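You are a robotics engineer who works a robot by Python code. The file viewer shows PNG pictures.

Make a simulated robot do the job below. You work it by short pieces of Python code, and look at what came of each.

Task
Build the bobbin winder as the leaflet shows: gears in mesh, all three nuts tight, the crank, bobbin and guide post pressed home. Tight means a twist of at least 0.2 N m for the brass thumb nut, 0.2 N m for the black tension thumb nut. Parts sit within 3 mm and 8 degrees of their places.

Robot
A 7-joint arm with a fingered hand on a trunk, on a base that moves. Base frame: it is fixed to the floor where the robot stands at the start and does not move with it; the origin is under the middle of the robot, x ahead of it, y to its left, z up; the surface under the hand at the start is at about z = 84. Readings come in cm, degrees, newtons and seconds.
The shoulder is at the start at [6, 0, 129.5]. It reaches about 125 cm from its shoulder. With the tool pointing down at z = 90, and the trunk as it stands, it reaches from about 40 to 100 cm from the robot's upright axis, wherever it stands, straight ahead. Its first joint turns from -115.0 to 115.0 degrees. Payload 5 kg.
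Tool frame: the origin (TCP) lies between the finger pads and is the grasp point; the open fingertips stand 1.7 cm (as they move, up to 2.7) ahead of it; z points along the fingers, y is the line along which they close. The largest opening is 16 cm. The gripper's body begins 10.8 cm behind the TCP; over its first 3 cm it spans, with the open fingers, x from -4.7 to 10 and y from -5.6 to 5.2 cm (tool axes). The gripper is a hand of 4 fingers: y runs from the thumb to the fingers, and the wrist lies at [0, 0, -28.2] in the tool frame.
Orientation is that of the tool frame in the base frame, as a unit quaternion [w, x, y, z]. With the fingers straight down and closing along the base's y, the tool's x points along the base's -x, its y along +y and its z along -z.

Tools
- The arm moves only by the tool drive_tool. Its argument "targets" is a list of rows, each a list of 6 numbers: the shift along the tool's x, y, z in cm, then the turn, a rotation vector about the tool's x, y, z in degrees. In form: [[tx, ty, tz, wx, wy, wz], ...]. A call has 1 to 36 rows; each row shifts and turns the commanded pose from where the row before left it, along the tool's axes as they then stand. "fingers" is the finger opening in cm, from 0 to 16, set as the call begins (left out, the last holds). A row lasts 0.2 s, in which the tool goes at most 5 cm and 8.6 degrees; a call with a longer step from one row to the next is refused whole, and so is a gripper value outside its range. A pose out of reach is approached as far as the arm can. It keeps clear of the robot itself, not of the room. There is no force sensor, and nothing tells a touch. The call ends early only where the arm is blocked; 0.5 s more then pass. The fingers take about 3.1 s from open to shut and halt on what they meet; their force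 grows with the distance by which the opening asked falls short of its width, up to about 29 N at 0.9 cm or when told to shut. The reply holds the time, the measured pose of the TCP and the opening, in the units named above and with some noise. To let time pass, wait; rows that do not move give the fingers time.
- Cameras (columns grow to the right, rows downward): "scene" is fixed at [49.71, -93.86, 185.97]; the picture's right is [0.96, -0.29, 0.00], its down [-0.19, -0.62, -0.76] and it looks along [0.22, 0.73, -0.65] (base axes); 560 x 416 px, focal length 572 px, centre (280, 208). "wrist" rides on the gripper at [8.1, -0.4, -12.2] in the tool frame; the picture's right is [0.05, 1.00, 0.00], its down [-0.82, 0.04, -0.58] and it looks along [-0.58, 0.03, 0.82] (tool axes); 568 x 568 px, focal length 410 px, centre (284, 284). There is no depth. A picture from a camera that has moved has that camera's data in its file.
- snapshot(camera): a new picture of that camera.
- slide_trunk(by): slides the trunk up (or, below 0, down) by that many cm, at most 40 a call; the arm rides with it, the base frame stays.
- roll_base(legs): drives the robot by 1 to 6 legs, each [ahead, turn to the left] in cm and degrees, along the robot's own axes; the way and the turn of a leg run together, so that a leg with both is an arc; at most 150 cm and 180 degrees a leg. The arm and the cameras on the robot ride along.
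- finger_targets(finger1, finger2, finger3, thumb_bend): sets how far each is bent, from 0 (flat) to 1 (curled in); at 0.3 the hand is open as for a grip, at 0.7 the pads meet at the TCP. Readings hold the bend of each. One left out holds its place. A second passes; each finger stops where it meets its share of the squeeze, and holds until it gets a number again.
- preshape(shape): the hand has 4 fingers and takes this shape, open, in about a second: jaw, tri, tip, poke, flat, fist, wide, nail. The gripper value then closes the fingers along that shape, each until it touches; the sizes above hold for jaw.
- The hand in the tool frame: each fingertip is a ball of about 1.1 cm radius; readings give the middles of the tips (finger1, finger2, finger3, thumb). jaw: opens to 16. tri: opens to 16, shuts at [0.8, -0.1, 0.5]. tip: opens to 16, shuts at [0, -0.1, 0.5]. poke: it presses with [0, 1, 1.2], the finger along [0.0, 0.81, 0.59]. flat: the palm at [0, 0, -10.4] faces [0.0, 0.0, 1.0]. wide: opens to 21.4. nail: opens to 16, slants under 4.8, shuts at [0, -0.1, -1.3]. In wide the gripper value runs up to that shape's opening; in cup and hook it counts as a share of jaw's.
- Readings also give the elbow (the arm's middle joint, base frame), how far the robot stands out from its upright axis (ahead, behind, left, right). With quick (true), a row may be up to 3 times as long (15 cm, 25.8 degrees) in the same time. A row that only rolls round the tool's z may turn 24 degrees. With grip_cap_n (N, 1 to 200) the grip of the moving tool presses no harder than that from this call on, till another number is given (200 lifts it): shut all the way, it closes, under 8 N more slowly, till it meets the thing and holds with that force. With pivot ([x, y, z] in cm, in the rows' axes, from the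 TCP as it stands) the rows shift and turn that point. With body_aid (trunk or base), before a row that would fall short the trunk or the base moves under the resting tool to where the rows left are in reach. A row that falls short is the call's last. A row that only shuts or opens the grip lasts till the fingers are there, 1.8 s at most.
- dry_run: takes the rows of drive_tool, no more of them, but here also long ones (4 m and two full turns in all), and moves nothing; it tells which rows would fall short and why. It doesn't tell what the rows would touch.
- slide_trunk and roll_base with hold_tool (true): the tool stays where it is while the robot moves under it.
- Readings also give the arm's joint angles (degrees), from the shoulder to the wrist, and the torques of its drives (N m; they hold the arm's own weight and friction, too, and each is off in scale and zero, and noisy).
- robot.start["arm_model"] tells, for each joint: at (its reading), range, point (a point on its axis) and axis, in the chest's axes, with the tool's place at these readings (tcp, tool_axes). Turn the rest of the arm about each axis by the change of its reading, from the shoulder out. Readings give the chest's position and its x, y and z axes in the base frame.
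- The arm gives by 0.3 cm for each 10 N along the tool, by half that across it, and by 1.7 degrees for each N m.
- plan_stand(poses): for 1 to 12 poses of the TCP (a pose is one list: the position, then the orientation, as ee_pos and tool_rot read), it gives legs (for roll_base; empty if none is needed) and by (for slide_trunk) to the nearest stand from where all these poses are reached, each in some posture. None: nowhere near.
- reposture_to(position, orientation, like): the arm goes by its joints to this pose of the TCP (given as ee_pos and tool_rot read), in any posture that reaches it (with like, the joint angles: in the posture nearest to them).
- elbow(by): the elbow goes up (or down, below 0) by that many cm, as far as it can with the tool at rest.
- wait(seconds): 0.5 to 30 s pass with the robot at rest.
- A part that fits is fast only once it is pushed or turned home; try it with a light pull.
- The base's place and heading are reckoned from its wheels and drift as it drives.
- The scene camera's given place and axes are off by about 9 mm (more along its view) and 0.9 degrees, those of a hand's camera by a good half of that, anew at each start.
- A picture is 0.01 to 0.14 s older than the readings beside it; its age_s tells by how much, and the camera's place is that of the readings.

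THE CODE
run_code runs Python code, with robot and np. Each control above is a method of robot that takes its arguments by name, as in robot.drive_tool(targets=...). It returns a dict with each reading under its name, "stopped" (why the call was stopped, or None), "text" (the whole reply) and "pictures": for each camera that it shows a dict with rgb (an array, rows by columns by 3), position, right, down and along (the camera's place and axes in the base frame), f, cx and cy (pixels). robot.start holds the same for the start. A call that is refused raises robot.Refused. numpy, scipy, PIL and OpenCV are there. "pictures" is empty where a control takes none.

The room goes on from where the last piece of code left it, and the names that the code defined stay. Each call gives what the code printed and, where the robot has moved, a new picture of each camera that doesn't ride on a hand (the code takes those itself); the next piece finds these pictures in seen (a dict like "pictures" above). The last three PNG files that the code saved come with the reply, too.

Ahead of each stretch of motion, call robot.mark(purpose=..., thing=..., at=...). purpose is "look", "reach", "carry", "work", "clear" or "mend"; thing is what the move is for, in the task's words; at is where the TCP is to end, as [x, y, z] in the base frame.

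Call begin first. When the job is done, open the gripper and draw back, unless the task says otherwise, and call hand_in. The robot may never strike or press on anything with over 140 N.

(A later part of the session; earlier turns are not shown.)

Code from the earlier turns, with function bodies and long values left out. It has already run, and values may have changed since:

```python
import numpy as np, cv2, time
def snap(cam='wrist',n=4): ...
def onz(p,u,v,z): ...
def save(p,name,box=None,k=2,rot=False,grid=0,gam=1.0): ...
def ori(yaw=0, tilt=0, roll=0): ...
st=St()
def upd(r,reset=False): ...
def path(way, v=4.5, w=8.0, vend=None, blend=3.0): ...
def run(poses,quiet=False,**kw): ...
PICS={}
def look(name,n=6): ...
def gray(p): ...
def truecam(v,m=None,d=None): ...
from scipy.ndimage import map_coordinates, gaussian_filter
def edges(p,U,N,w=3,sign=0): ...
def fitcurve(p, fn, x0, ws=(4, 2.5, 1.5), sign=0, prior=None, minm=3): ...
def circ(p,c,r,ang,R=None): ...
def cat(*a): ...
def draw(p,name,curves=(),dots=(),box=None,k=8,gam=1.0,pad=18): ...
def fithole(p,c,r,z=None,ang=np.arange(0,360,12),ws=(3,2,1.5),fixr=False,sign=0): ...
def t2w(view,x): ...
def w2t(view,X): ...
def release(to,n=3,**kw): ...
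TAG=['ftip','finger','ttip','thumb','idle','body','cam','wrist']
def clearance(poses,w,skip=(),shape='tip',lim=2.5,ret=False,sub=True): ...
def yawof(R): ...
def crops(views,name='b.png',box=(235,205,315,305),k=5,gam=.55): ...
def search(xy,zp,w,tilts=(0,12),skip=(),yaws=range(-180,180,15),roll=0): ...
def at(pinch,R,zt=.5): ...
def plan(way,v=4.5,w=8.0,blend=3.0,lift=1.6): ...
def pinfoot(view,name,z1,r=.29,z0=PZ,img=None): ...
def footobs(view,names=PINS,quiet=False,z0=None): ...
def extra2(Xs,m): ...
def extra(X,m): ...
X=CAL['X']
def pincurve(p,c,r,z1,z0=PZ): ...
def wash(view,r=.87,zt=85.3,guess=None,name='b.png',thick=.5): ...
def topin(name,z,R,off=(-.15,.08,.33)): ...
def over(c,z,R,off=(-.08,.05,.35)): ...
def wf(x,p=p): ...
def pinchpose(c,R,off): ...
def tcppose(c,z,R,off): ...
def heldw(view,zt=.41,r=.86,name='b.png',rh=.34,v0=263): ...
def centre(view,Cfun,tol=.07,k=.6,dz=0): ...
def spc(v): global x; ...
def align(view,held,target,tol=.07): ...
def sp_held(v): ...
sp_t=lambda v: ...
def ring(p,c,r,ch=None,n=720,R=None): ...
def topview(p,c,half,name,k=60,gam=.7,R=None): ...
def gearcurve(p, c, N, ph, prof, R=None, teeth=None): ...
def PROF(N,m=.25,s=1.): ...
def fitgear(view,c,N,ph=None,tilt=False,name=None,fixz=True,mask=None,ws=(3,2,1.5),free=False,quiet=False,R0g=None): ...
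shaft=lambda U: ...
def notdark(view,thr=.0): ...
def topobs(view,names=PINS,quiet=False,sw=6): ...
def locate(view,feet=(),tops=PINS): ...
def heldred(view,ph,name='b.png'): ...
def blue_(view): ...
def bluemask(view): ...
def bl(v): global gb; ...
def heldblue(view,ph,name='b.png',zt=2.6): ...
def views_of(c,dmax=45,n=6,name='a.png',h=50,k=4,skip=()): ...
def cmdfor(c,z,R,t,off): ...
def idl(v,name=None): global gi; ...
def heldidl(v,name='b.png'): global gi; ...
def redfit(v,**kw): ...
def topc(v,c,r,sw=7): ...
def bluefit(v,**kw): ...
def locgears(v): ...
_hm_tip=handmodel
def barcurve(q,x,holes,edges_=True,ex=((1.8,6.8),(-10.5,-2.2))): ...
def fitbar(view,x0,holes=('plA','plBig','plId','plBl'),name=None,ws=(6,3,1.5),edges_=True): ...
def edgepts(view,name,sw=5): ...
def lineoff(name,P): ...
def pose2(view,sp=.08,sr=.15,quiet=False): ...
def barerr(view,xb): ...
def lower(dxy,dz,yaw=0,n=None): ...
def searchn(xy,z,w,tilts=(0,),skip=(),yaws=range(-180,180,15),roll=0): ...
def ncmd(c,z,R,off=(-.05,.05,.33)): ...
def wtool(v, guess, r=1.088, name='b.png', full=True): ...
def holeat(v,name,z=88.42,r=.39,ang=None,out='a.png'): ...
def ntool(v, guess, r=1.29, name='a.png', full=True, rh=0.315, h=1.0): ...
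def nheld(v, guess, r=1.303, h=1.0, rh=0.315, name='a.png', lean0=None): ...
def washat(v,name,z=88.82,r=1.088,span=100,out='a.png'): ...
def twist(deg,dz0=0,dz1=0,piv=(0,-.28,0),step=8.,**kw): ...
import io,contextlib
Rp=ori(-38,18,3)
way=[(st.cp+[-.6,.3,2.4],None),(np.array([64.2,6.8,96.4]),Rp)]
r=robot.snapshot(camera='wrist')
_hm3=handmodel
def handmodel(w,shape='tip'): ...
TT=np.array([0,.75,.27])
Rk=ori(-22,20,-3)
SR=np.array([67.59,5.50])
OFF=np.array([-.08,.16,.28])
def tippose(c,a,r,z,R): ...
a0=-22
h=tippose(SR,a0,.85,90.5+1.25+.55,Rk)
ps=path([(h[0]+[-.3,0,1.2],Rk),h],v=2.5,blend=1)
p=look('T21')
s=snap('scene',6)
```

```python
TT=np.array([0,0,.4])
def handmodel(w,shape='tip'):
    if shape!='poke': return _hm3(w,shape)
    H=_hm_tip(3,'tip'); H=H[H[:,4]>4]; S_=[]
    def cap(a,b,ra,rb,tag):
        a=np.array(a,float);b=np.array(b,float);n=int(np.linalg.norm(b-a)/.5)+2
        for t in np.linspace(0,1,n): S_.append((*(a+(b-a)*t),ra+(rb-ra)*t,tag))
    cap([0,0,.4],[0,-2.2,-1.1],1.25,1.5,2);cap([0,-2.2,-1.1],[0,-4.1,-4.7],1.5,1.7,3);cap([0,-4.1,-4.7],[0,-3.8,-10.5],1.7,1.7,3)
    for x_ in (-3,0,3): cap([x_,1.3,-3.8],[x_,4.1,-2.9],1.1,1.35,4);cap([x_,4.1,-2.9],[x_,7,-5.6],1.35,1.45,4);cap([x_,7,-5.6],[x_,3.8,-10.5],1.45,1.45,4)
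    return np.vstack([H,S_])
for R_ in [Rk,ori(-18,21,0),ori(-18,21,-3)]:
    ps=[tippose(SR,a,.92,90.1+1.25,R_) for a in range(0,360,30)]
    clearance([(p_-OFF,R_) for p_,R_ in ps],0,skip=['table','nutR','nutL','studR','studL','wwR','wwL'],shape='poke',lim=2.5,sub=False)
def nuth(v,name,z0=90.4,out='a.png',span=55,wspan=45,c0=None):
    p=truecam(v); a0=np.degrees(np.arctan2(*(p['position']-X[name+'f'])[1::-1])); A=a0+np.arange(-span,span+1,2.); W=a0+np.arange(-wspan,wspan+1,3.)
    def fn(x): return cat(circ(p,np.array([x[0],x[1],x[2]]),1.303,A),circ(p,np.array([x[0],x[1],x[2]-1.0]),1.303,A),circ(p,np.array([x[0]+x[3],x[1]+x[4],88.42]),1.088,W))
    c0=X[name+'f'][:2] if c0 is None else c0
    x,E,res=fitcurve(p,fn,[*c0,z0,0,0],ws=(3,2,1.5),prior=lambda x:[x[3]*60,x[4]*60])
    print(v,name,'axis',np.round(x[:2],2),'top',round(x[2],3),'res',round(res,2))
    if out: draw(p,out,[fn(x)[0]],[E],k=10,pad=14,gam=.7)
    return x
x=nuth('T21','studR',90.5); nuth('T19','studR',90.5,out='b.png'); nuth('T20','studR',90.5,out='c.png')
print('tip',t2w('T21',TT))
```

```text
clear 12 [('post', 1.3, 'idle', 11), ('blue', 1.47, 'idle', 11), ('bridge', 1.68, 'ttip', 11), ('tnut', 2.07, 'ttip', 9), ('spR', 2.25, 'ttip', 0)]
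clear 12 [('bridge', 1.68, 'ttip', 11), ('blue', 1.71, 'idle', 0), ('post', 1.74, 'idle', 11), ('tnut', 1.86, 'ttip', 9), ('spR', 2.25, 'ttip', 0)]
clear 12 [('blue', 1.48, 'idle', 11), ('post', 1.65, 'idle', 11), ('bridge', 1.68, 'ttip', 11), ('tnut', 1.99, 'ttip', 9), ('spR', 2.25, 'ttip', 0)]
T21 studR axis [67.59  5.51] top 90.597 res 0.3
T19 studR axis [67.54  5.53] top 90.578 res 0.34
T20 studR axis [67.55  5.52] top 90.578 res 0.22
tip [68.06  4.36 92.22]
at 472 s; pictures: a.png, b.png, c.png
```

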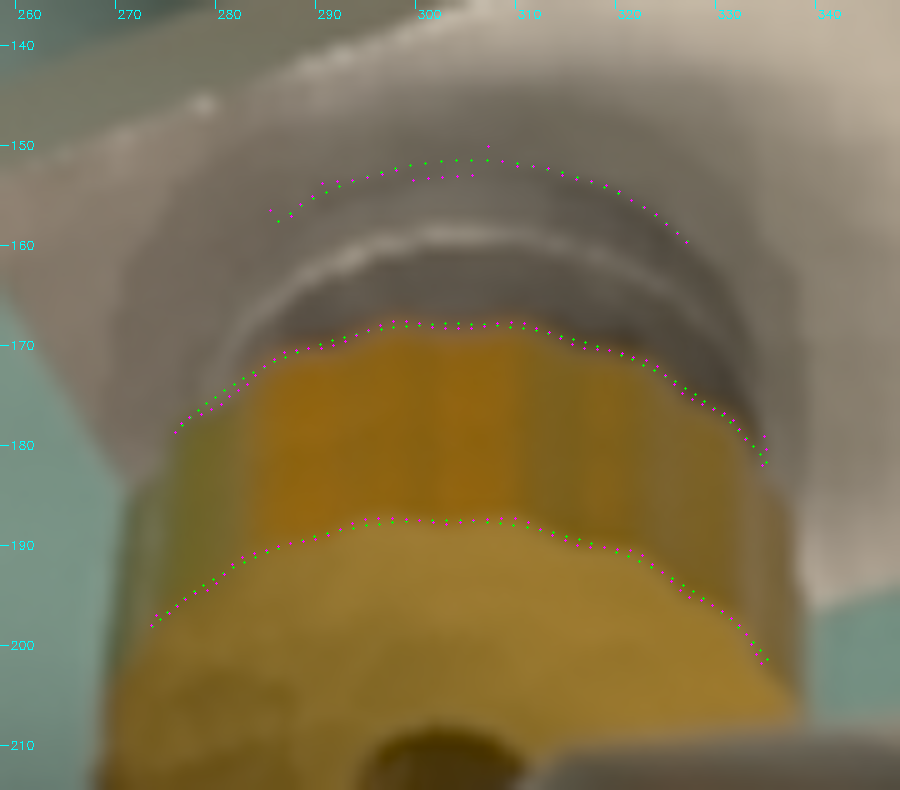

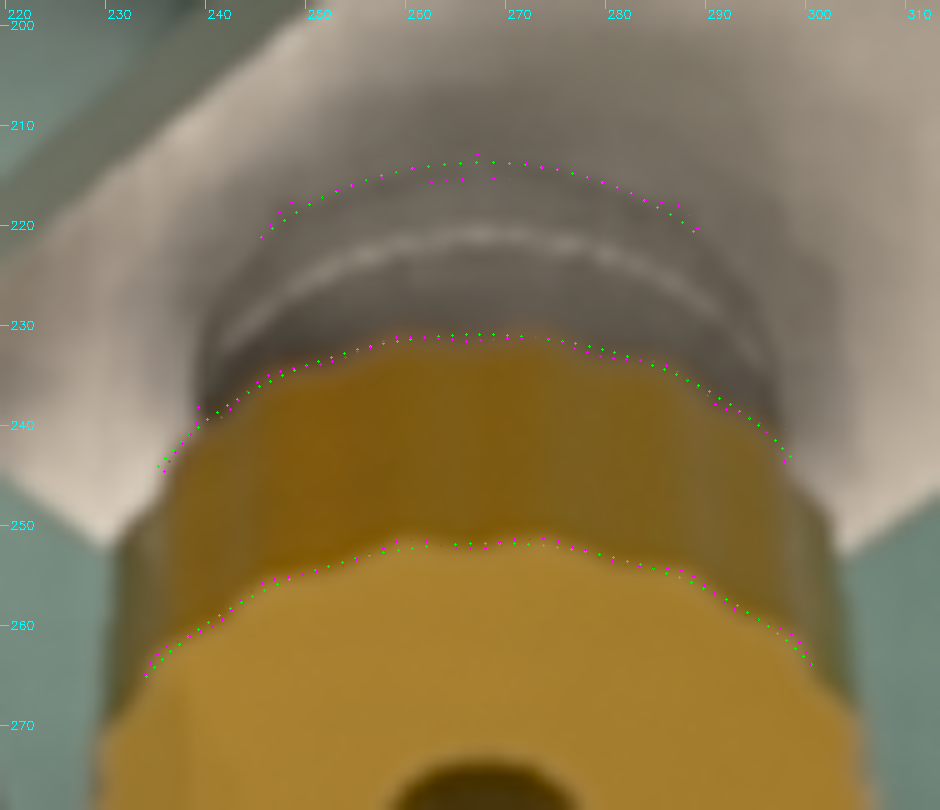

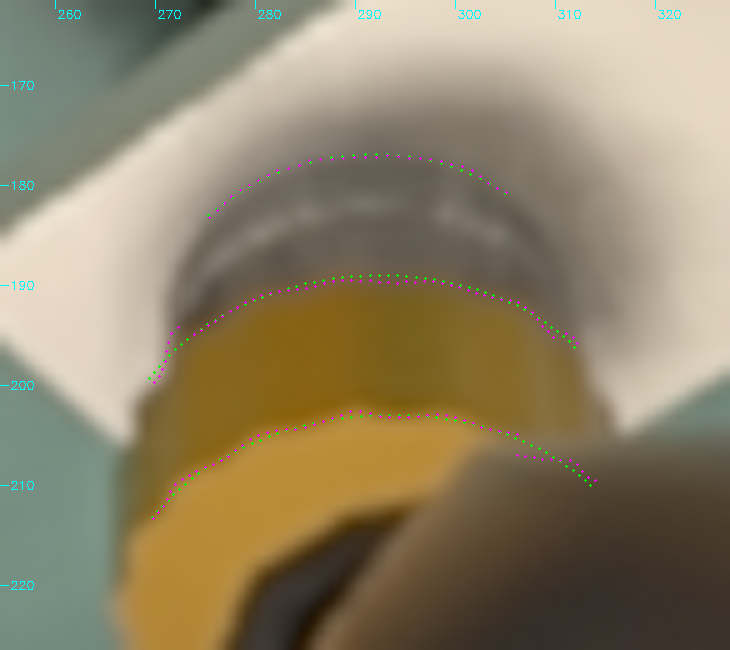

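```python
Rk=ori(-19,21,-2); a0=-19
h=tippose(SR,a0,.88,90.55+1.2-.3,Rk)
robot.mark(purpose='work',thing='brass thumb nut',at=[float(v) for v in h[0]-OFF])
d=h[0]-st.cp
run([(st.cp+d*[.5,.5,0],ori(-20.5,20.5,-2.5)),(st.cp+d*[1,1,.15],Rk),(st.cp+d*[1,1,.6],Rk),(st.cp+d*[1,1,.9],Rk),h]); print(st.r['fingertips'],st.r['bend'])
p=look('T22'); x=nuth('T22','studR',90.55,out=None); print('tip',t2w('T22',st.r['fingertips'][3])); save(p,'a.png',box=(200,150,350,300),k=7,gam=.7,grid=10)
```

```text
t 473.2 p [68.29, 5.09, 92.43] cmd-p [-0.08  0.34 -0.33] dR [ 0.14  0.11 -0.03] grip 0.0 stopped None
  j [-24.1, 23.7, -14.1, 132.3, -42.8, 10.2, -17.5] tq [-4.87, -22.18, 2.37, -7.82, 0.2, -1.08, -0.69]
[[2.97, 1.38, -3.88], [-0.02, 1.36, -3.88], [-3.09, 1.44, -3.87], [0.04, 0.05, 0.24]] [0.81, 0.8, 0.81, 0.35]
T22 studR axis [67.62  5.61] top 90.51 res 0.37
tip [68.26  5.3  92.13]
at 473 s; pictures: scene, a.png
```

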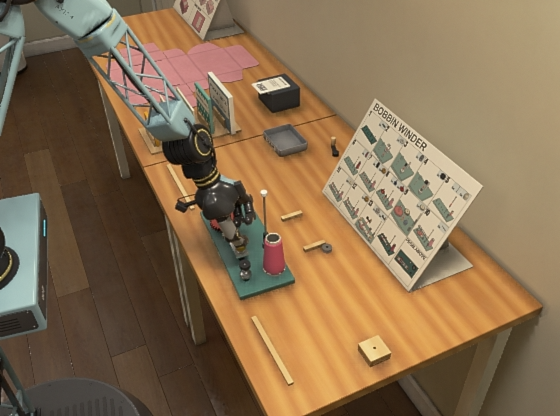

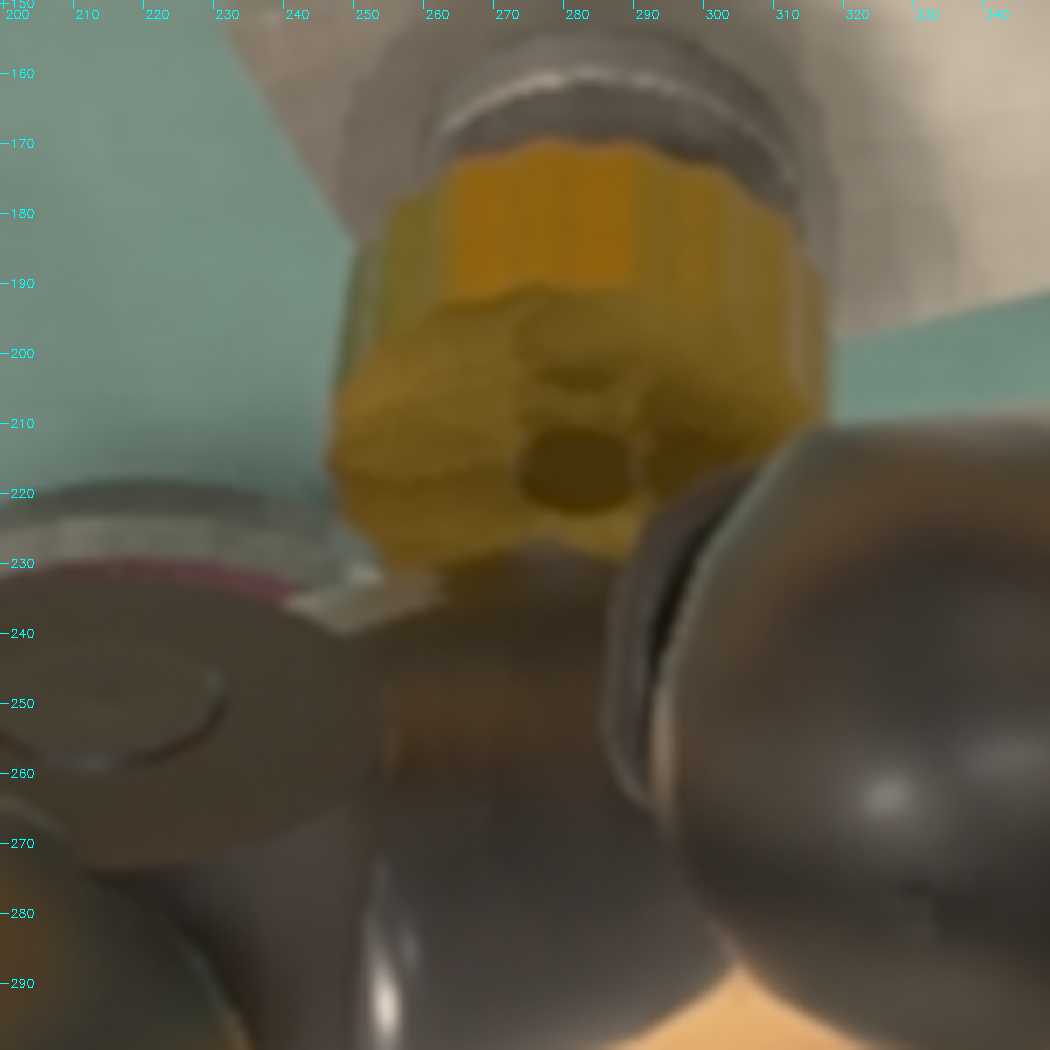

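```python
q=truecam('T22'); P=onz(q,277,227,90.55); H_=onz(q,281.7,216.8,90.55); print('bump',P,w2t('T22',P),'hole',H_,'d',P-H_)
save(PICS['T22'],'a.png',box=(240,195,320,255),k=14,gam=.45,grid=10)
save(PICS['V3'],'b.png',box=(220,220,330,330),k=9,gam=.5,grid=10)
```

```text
bump [68.04  5.29 90.55] [0.8  0.02 1.64] hole [67.56  5.62 90.55] d [ 0.48 -0.33  0.  ]
at 473 s; pictures: a.png, b.png
```

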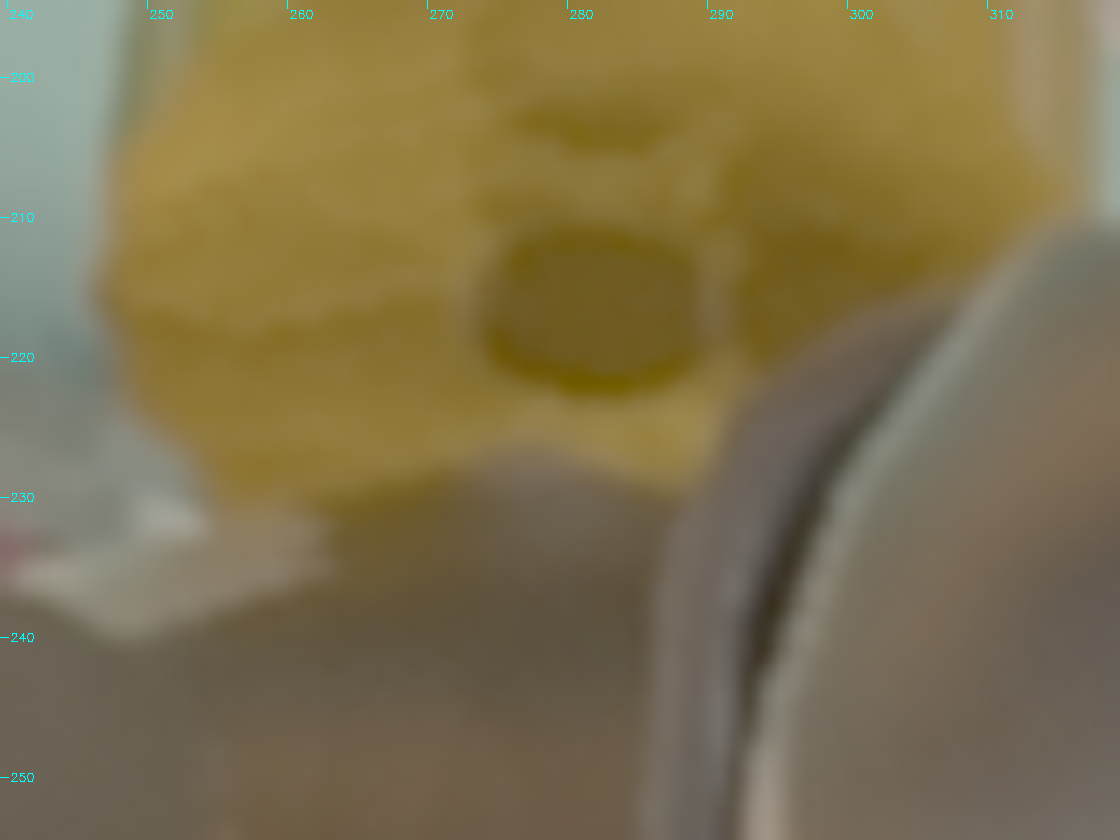

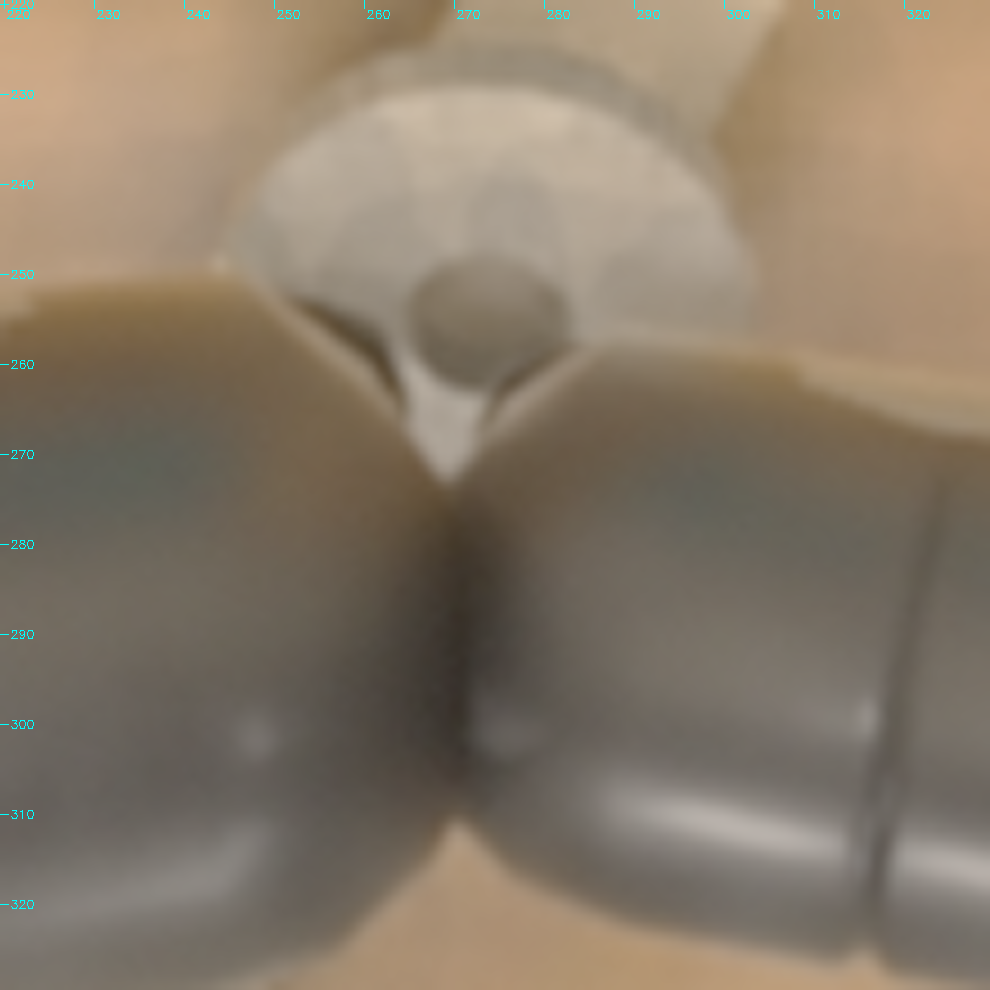

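```python
CP=np.array([.68,.2,1.68])
con=t2w('T22',CP); axw=np.array([67.58,5.61]); print(con,con[:2]-axw)
cen=st.cp[:2]+axw-con[:2]+[0,-.12]; zc=st.cp[2]+.25
def orbit(cen,a0,turns,z0,r=.9,pitch=.125,step=30,r0=None):
    n=int(round(turns*360/step))+1; wt=np.ones(n); wt[0]=wt[-1]=.5; f=np.cumsum(wt)/wt.sum(); ps=[]
    for i,t in enumerate(f):
        a=np.radians(a0-360*turns*t); rr=r if r0 is None else r0+(r-r0)*min(1,(i+1)/3)
        ps.append((np.array([cen[0]+rr*np.cos(a),cen[1]+rr*np.sin(a),z0-pitch*turns*t]),st.cR))
    return ps
d=st.cp[:2]-cen; a0=np.degrees(np.arctan2(d[1],d[0])); print(a0,np.hypot(*d))
ps=orbit(cen,a0,2,zc,r0=np.hypot(*d))
run(ps); print(st.r['fingertips'])
p=look('T23'); x=nuth('T23','studR',90.35,out='b.png'); print('contact',t2w('T23',CP)); crops(['T22','T23'],'a.png',box=(235,140,335,250),k=6,gam=.7)
```

```text
[68.22  5.41 90.55] [ 0.64 -0.2 ]
-6.807071369879452 0.6454169071853263
t 478.7 p [67.68, 5.22, 92.42] cmd-p [ 0.78  0.18 -0.32] dR [ 0.27 -0.74 -0.19] grip 0.0 stopped None
  j [-23.1, 23.5, -12.8, 132.4, -41.9, 11.1, -18.6] tq [-1.86, -27.43, -1.46, -20.47, -0.75, -3.68, -0.37]
[[2.97, 1.38, -3.88], [-0.02, 1.36, -3.88], [-3.09, 1.44, -3.87], [0.04, 0.05, 0.24]]
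T23 studR axis [67.6   5.48] top 90.503 res 0.34
contact [67.62  5.34 90.4 ]
at 479 s; pictures: scene, b.png, a.png
```

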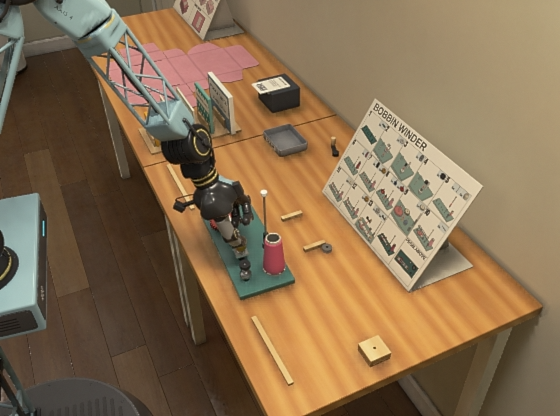

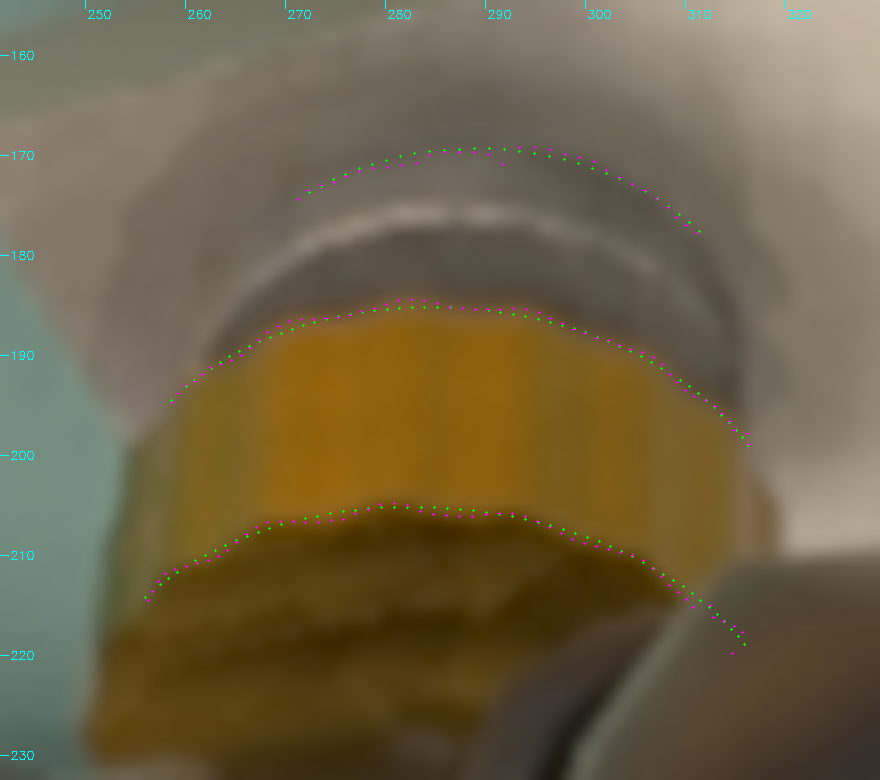

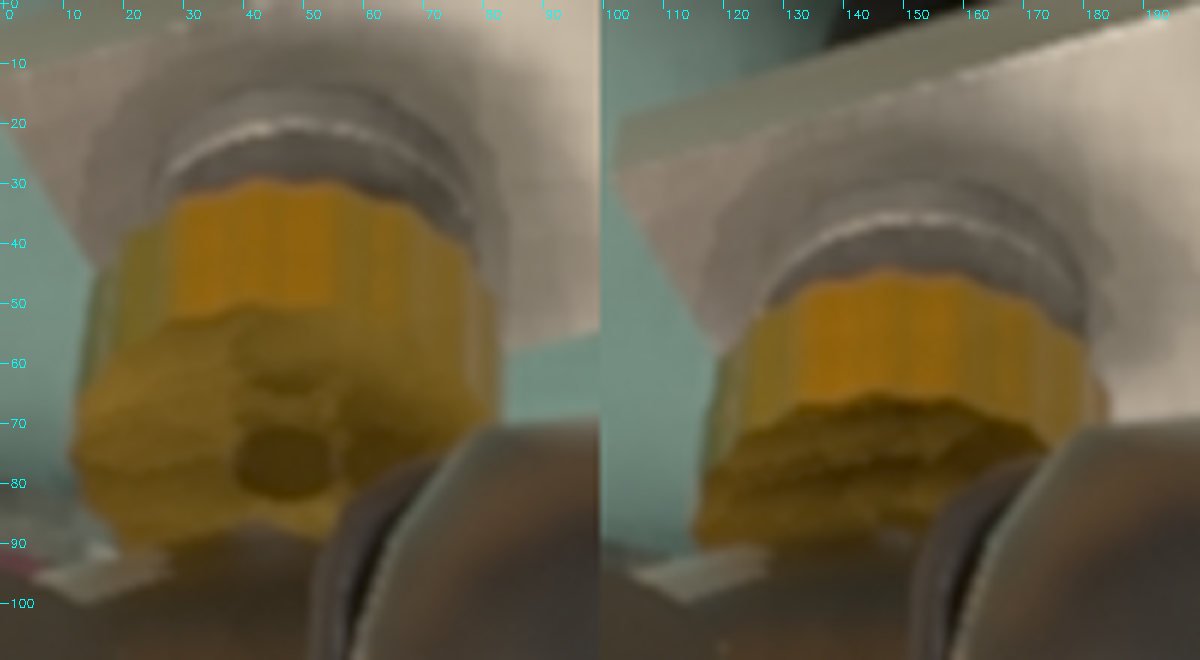

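```python
def phase(v,x,span=55,n=16,which=(0,1)):
    p=truecam(v); a0=np.degrees(np.arctan2(*(p['position'][:2]-x[:2])[::-1])); out=[]
    for dz in which:
        c=np.array([x[0],x[1],x[2]-dz]); U,N=circ(p,c,1.303,a0+np.arange(-span,span+1,1.)); E,m=edges(p,U,N,2.0)
        P=np.array([onz(p,u,v_,c[2]) for u,v_ in E])-c; a=np.arctan2(P[:,1],P[:,0]); rr=np.hypot(P[:,0],P[:,1])
        A=np.c_[np.cos(n*a),np.sin(n*a),np.ones_like(a),np.cos(a),np.sin(a)]; k=np.linalg.lstsq(A,rr,rcond=None)[0]
        out.append((round(np.degrees(np.arctan2(k[1],k[0]))/n%(360/n),1),round(np.hypot(k[0],k[1]),3)))
    return out
for v in ['T17','T18','T19','T20','T21','T22','T23']:
    with contextlib.redirect_stdout(io.StringIO()): x=nuth(v,'studR',90.9 if v=='T17' else 90.55,out=None)
    print(v,np.round(x[:3],2),phase(v,x))
s=snap('scene',6); save(s,'c.png',box=(200,200,290,290),k=10,gam=.8)
save(PICS['T23'],'a.png',k=2,gam=.6)
```

```text
T17 [67.53  5.5  91.04] [(np.float64(4.1), np.float64(0.007)), (np.float64(9.6), np.float64(0.006))]
T18 [67.79  5.44 90.26] [(np.float64(18.9), np.float64(0.019)), (np.float64(19.0), np.float64(0.015))]
T19 [67.54  5.53 90.58] [(np.float64(18.6), np.float64(0.012)), (np.float64(0.0), np.float64(0.01))]
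T20 [67.55  5.52 90.58] [(np.float64(12.2), np.float64(0.019)), (np.float64(12.1), np.float64(0.01))]
T21 [67.59  5.51 90.6 ] [(np.float64(17.7), np.float64(0.009)), (np.float64(16.2), np.float64(0.012))]
T22 [67.62  5.61 90.51] [(np.float64(18.4), np.float64(0.008)), (np.float64(16.1), np.float64(0.013))]
T23 [67.6   5.48 90.5 ] [(np.float64(13.5), np.float64(0.012)), (np.float64(16.5), np.float64(0.008))]
at 479 s; pictures: c.png, a.png
```

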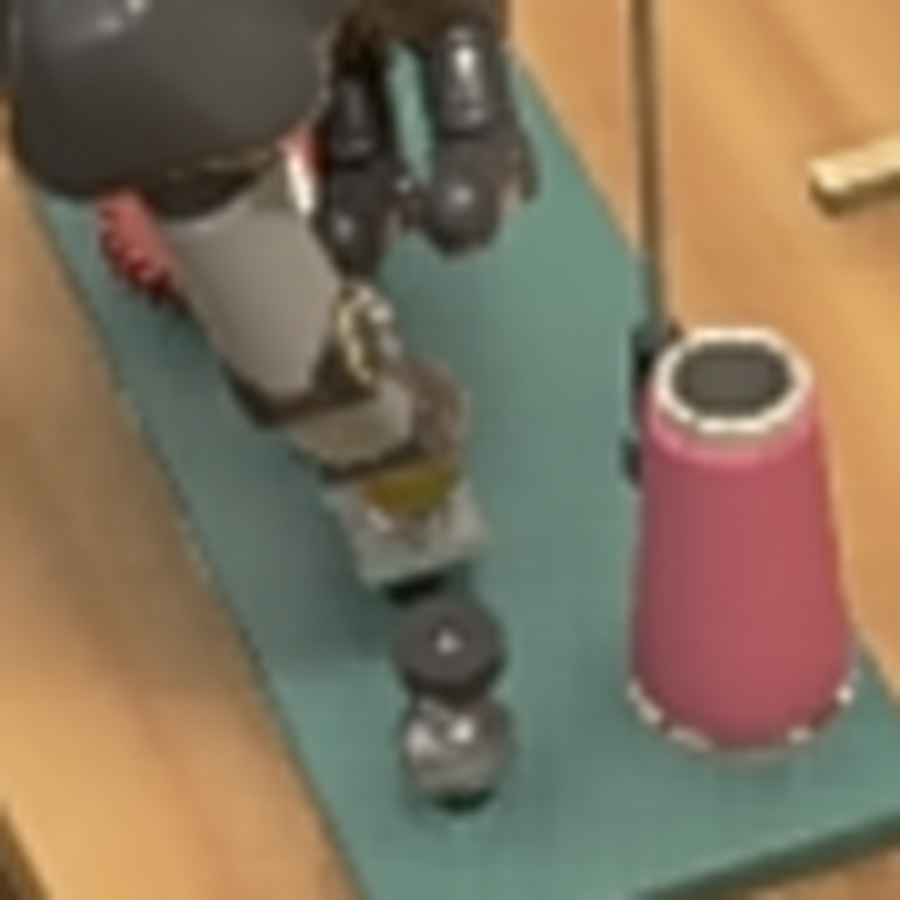

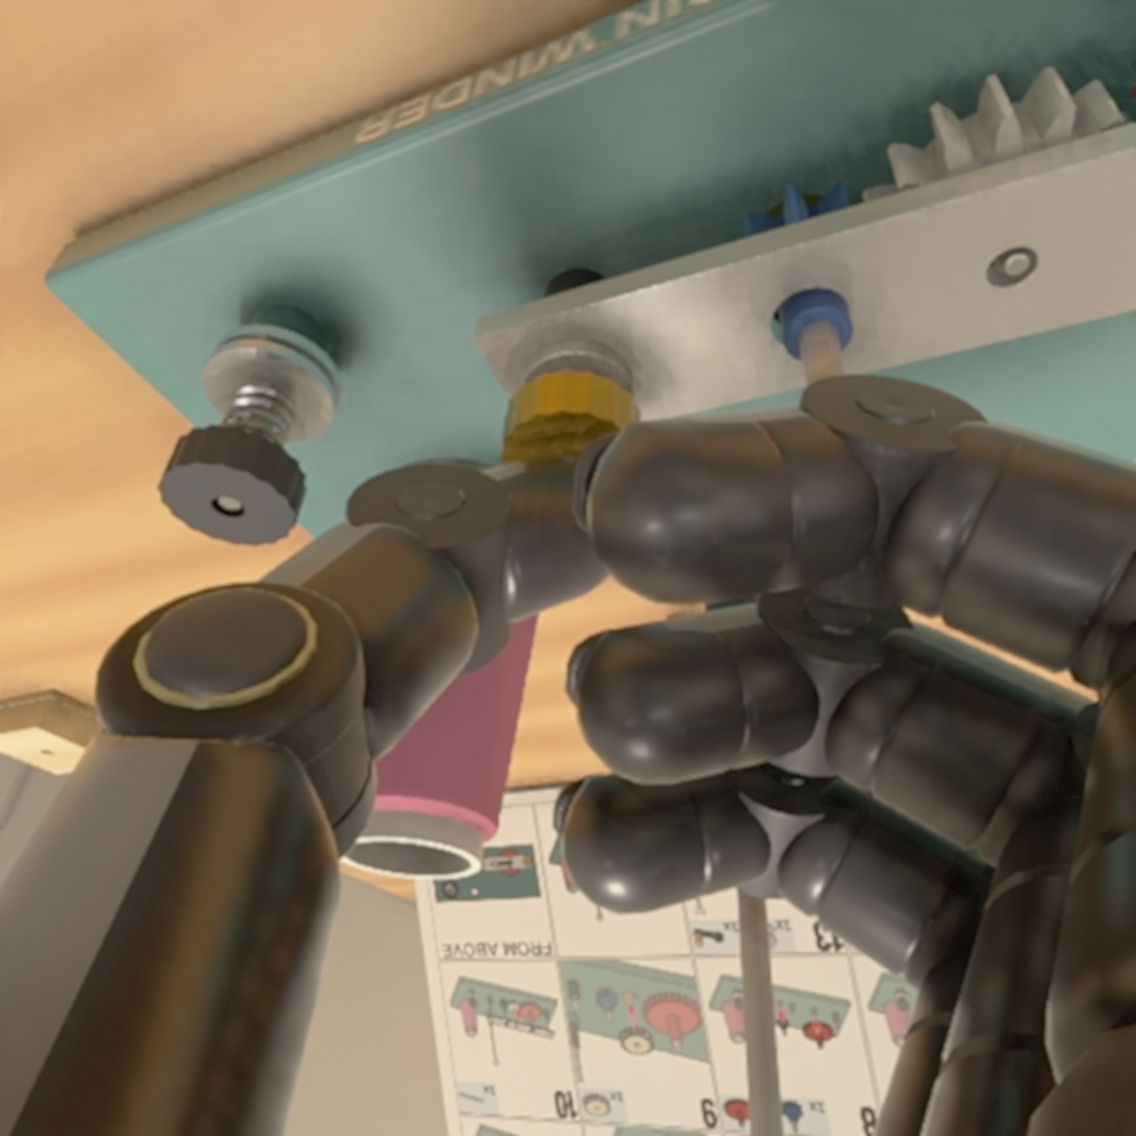

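```python
OFF=np.array([-.06,.18,.22])
def stroke(c,R,z,Rc,a1=232,a2=138,Ro=3.2,n=6):
    # one loop: in to the rim, clockwise along it, out, and back clear of it
    ps=[tippose(c,a,Rc,z,R) for a in np.linspace(a1,a2,n)]
    ps+=[tippose(c,a2+2,Ro-.1,z,R)]+[tippose(c,a,Ro,z,R) for a in np.linspace(a2+27,a1-15,3)]+[tippose(c,a1+2,Ro-.25,z,R)]
    return ps
for R_ in [Rk,ori(-30,21,-2),ori(-19,12,-6)]:
  for nm,c in (('studR',SR),('studL',X['studLf'][:2])):
    ps=stroke(c,R_,90.05,2.4)
    print(round(yawof(R_)),nm,end=' '); clearance([(p_-OFF,R2_) for p_,R2_ in ps],0,skip=['table','studR','studL'],shape='poke',lim=2)
```

```text
-19 studR clear 11 [('nutR', -0.23, 'ttip', 5), ('bridge', 0.38, 'ttip', 5), ('wwR', 0.5, 'ttip', 1), ('tnut', 0.8, 'ttip', 10), ('spR', 1.44, 'ttip', 1), ('blue', 1.49, 'idle', 4), ('blueH', 1.69, 'ttip', 6), ('blueG', 1.72, 'ttip', 6), ('tstud', 1.81, 'ttip', 10)]
-19 studL clear 11 [('nutL', -0.24, 'ttip', 5), ('bridge', 0.38, 'ttip', 0), ('wwL', 0.52, 'ttip', 1), ('redG', 1.17, 'ttip', 10), ('red', 1.33, 'ttip', 0), ('spL', 1.45, 'ttip', 1)]
-30 studR clear 11 [('nutR', -0.23, 'ttip', 1), ('bridge', 0.38, 'ttip', 5), ('wwR', 0.5, 'ttip', 1), ('tnut', 1.2, 'ttip', 10), ('blue', 1.23, 'idle', 4), ('spR', 1.44, 'ttip', 1), ('blueH', 1.69, 'ttip', 6), ('blueG', 1.72, 'ttip', 6)]
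-30 studL clear 11 [('nutL', -0.2, 'ttip', 5), ('bridge', 0.38, 'ttip', 0), ('wwL', 0.52, 'ttip', 1), ('redG', 1.17, 'ttip', 10), ('spL', 1.45, 'ttip', 1), ('red', 1.58, 'ttip', 10)]
-19 studR clear 11 [('nutR', -0.29, 'ttip', 5), ('bridge', 0.38, 'ttip', 5), ('wwR', 0.5, 'ttip', 1), ('tnut', 0.76, 'ttip', 10), ('blue', 1.15, 'idle', 4), ('spR', 1.44, 'ttip', 1), ('blueH', 1.69, 'ttip', 6), ('blueG', 1.72, 'ttip', 6), ('tstud', 1.75, 'ttip', 10)]
-19 studL clear 11 [('nutL', -0.3, 'ttip', 5), ('bridge', 0.38, 'ttip', 0), ('wwL', 0.52, 'ttip', 1), ('red', 1.15, 'ttip', 0), ('redG', 1.17, 'ttip', 10), ('spL', 1.45, 'ttip', 1)]
at 479 s; pictures: none, as the robot has not moved
```

```python
robot.mark(purpose='work',thing='brass thumb nut',at=[float(v) for v in tippose(SR,140,2.3,90.1,Rk)[0]-OFF])
up=st.cp+[-.7,-.1,.9]
s0=tippose(SR,229,3.2,90.1,Rk)
ps=[(st.cp+[-.45,-.05,.45],Rk),(up+[-.2,-.1,.35],Rk),(s0[0]+[.7,1.0,2.75],Rk),(s0[0]+[.1,.2,2.0],Rk),(s0[0]+[0,0,.9],Rk),(s0[0]+[0,0,.2],Rk),tippose(SR,228,2.75,90.1,Rk),tippose(SR,224,2.3,90.1,Rk),tippose(SR,210,2.25,90.1,Rk),tippose(SR,196,2.25,90.1,Rk),tippose(SR,188,2.25,90.1,Rk)]
clearance([(p_-OFF,R2_) for p_,R2_ in ps[1:7]],0,skip=['table','studR'],shape='poke',lim=2)
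run(ps); print(st.r['fingertips'])
p=look('T24'); c=t2w('T24',TT); print('ball',c,'R',np.hypot(*(c[:2]-SR))); save(p,'a.png',box=(180,180,380,380),k=5,gam=.55,grid=20)
s=snap('scene',8); save(s,'c.png',box=(215,220,275,280),k=14,gam=.8)
```

```text
clear 6 [('nutR', 0.15, 'ttip', 5), ('bridge', 0.54, 'ttip', 5), ('wwR', 0.82, 'ttip', 5), ('tnut', 1.09, 'ttip', 4), ('spR', 1.71, 'ttip', 5)]
t 481.4 p [65.14, 5.24, 90.52] cmd-p [0.03 0.19 0.17] dR [ 0.25  0.09 -0.01] grip 0.0 stopped None
  j [-33.0, 25.0, -23.0, 136.5, -45.3, 4.8, -12.7] tq [-3.28, -28.82, -2.0, -10.61, 0.03, -1.1, -0.78]
[[2.97, 1.38, -3.88], [-0.02, 1.36, -3.88], [-3.09, 1.44, -3.87], [-0.08, -0.11, 0.56]]
ball [65.25  5.14 90.16] R 2.371904596015853
at 481 s; pictures: scene, a.png, c.png
```

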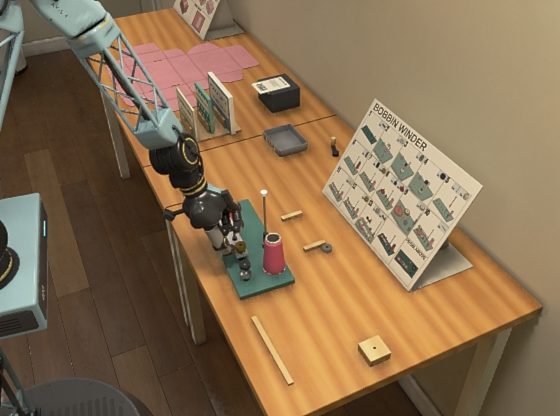

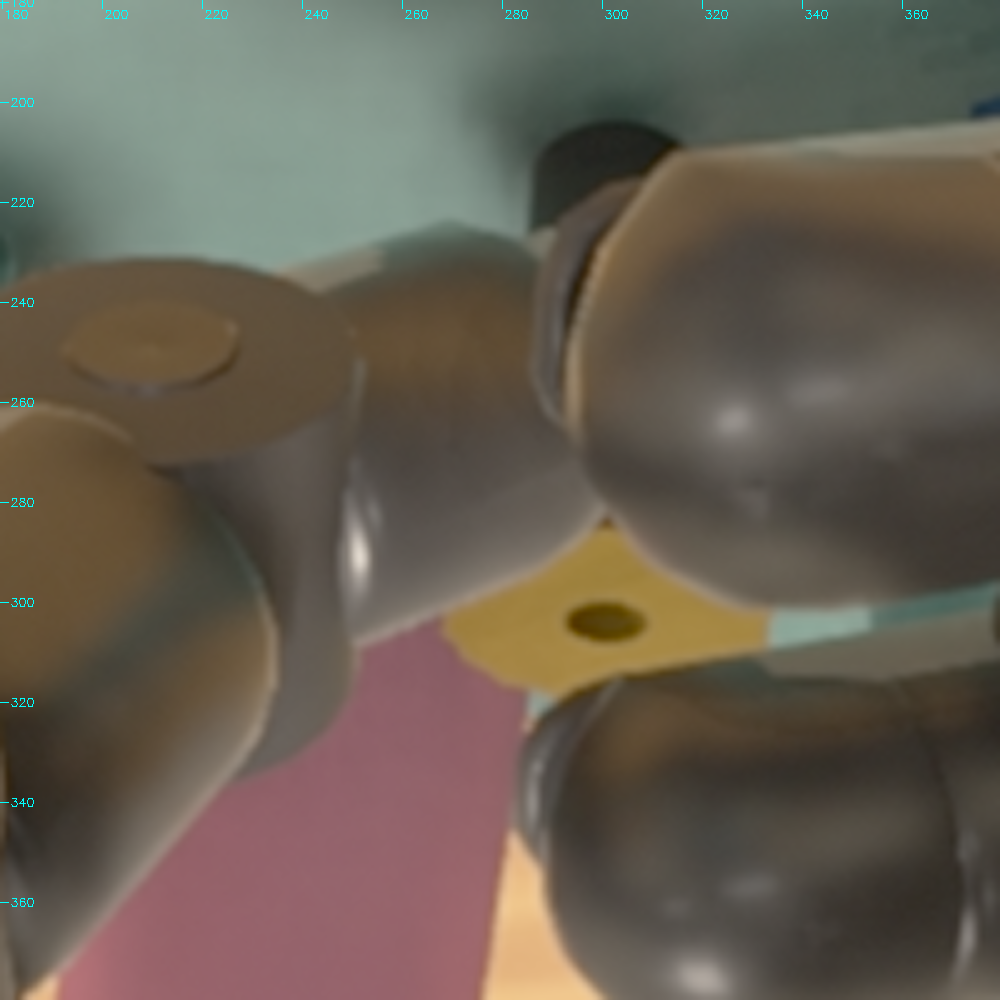

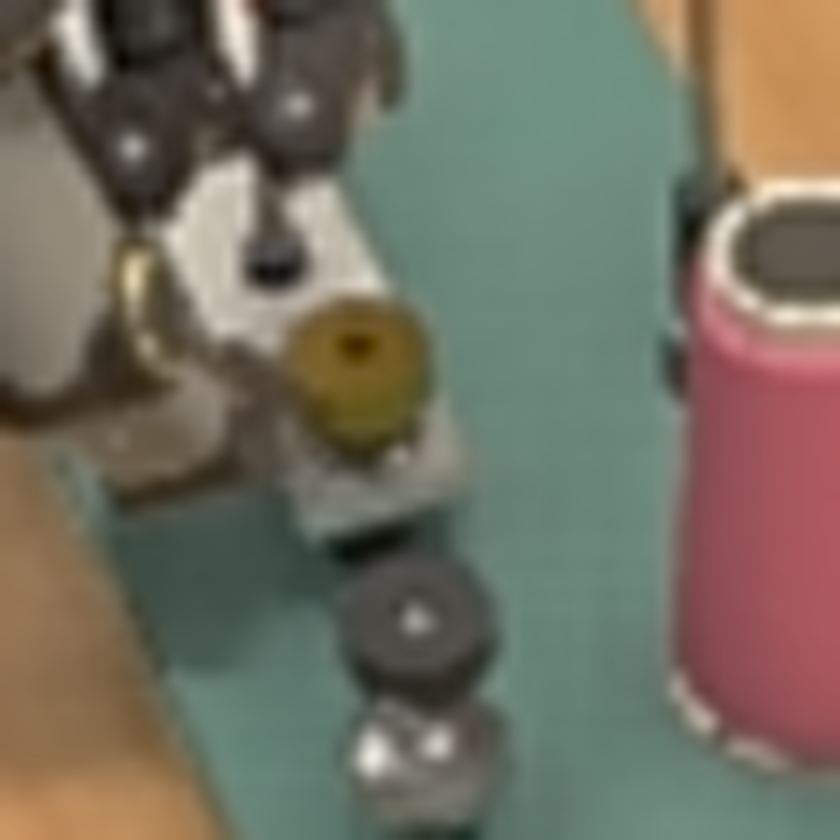

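```python
def holez(v,name,c0=None,out='a.png',z0=90.4):
    p=truecam(v); c0=SR if c0 is None else c0; g=gaussian_filter(gray(p),.8); bst=None
    for z in np.arange(z0-.6,z0+.6,.04):
      for dy in np.arange(-.2,.21,.05):
        c=np.r_[c0,z]+PICS[v]['cR'].apply([0,dy,0]); U,N=circ(p,c,.315,np.arange(0,360,20)); sm=lambda P:map_coordinates(g,[P[:,1],P[:,0]],order=1)
        s=np.percentile(sm(U+1.4*N)-sm(U-1.4*N),30)
        if bst is None or s>bst[0]: bst=(s,c)
    C,rr,E,res=fithole(p,bst[1],.315,ws=(2,1.5),fixr=True); o=p['position']; d=C-o; t=((c0-o[:2])@d[:2])/(d[:2]@d[:2]); P=o+t*d
    print(v,'hole',P,'score',round(bst[0],1),'res',round(res,2))
    if out: draw(p,out,[circ(p,C,.315,np.arange(0,360,15))[0]],[E],k=8,pad=40,gam=.6)
    return P
holez('T24','studR',out=None); holez('T22','studR',out=None)
Rc=2.08; zb=90.12
ps=[tippose(SR,a,Rc,zb,Rk) for a in (182,168,153,140)]
L=stroke(SR,Rk,zb,Rc,a1=228,a2=140,Ro=3.05)
ps+=L[6:]+L+L[:6]
run(ps); print(st.r['fingertips'])
p=look('T25'); c=t2w('T25',TT); print('ball',c,'R',np.hypot(*(c[:2]-SR))); save(p,'b.png',k=2,gam=.6); holez('T25','studR')
s=snap('scene',8); save(s,'c.png',box=(215,220,275,280),k=14,gam=.8)
```

```text
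T24 hole [67.59  5.49 90.52] score 41.3 res 0.08
T22 hole [67.63  5.6  90.5 ] score 11.0 res 0.31
t 487.1 p [65.76, 6.79, 90.51] cmd-p [0.05 0.29 0.2 ] dR [ 0.23 -0.02 -0.  ] grip 0.0 stopped None
  j [-33.4, 25.5, -21.3, 135.1, -44.2, 6.5, -12.0] tq [-2.41, -29.81, -3.54, -13.0, -0.41, -1.06, -0.67]
[[2.97, 1.38, -3.88], [-0.02, 1.36, -3.88], [-3.09, 1.44, -3.87], [-0.01, 0.38, 0.11]]
ball [65.96  7.   90.15] R 2.219214231043856
T25 hole [67.5   5.31 90.1 ] score 1.8 res 0.53
at 487 s; pictures: scene, b.png, a.png, c.png
```

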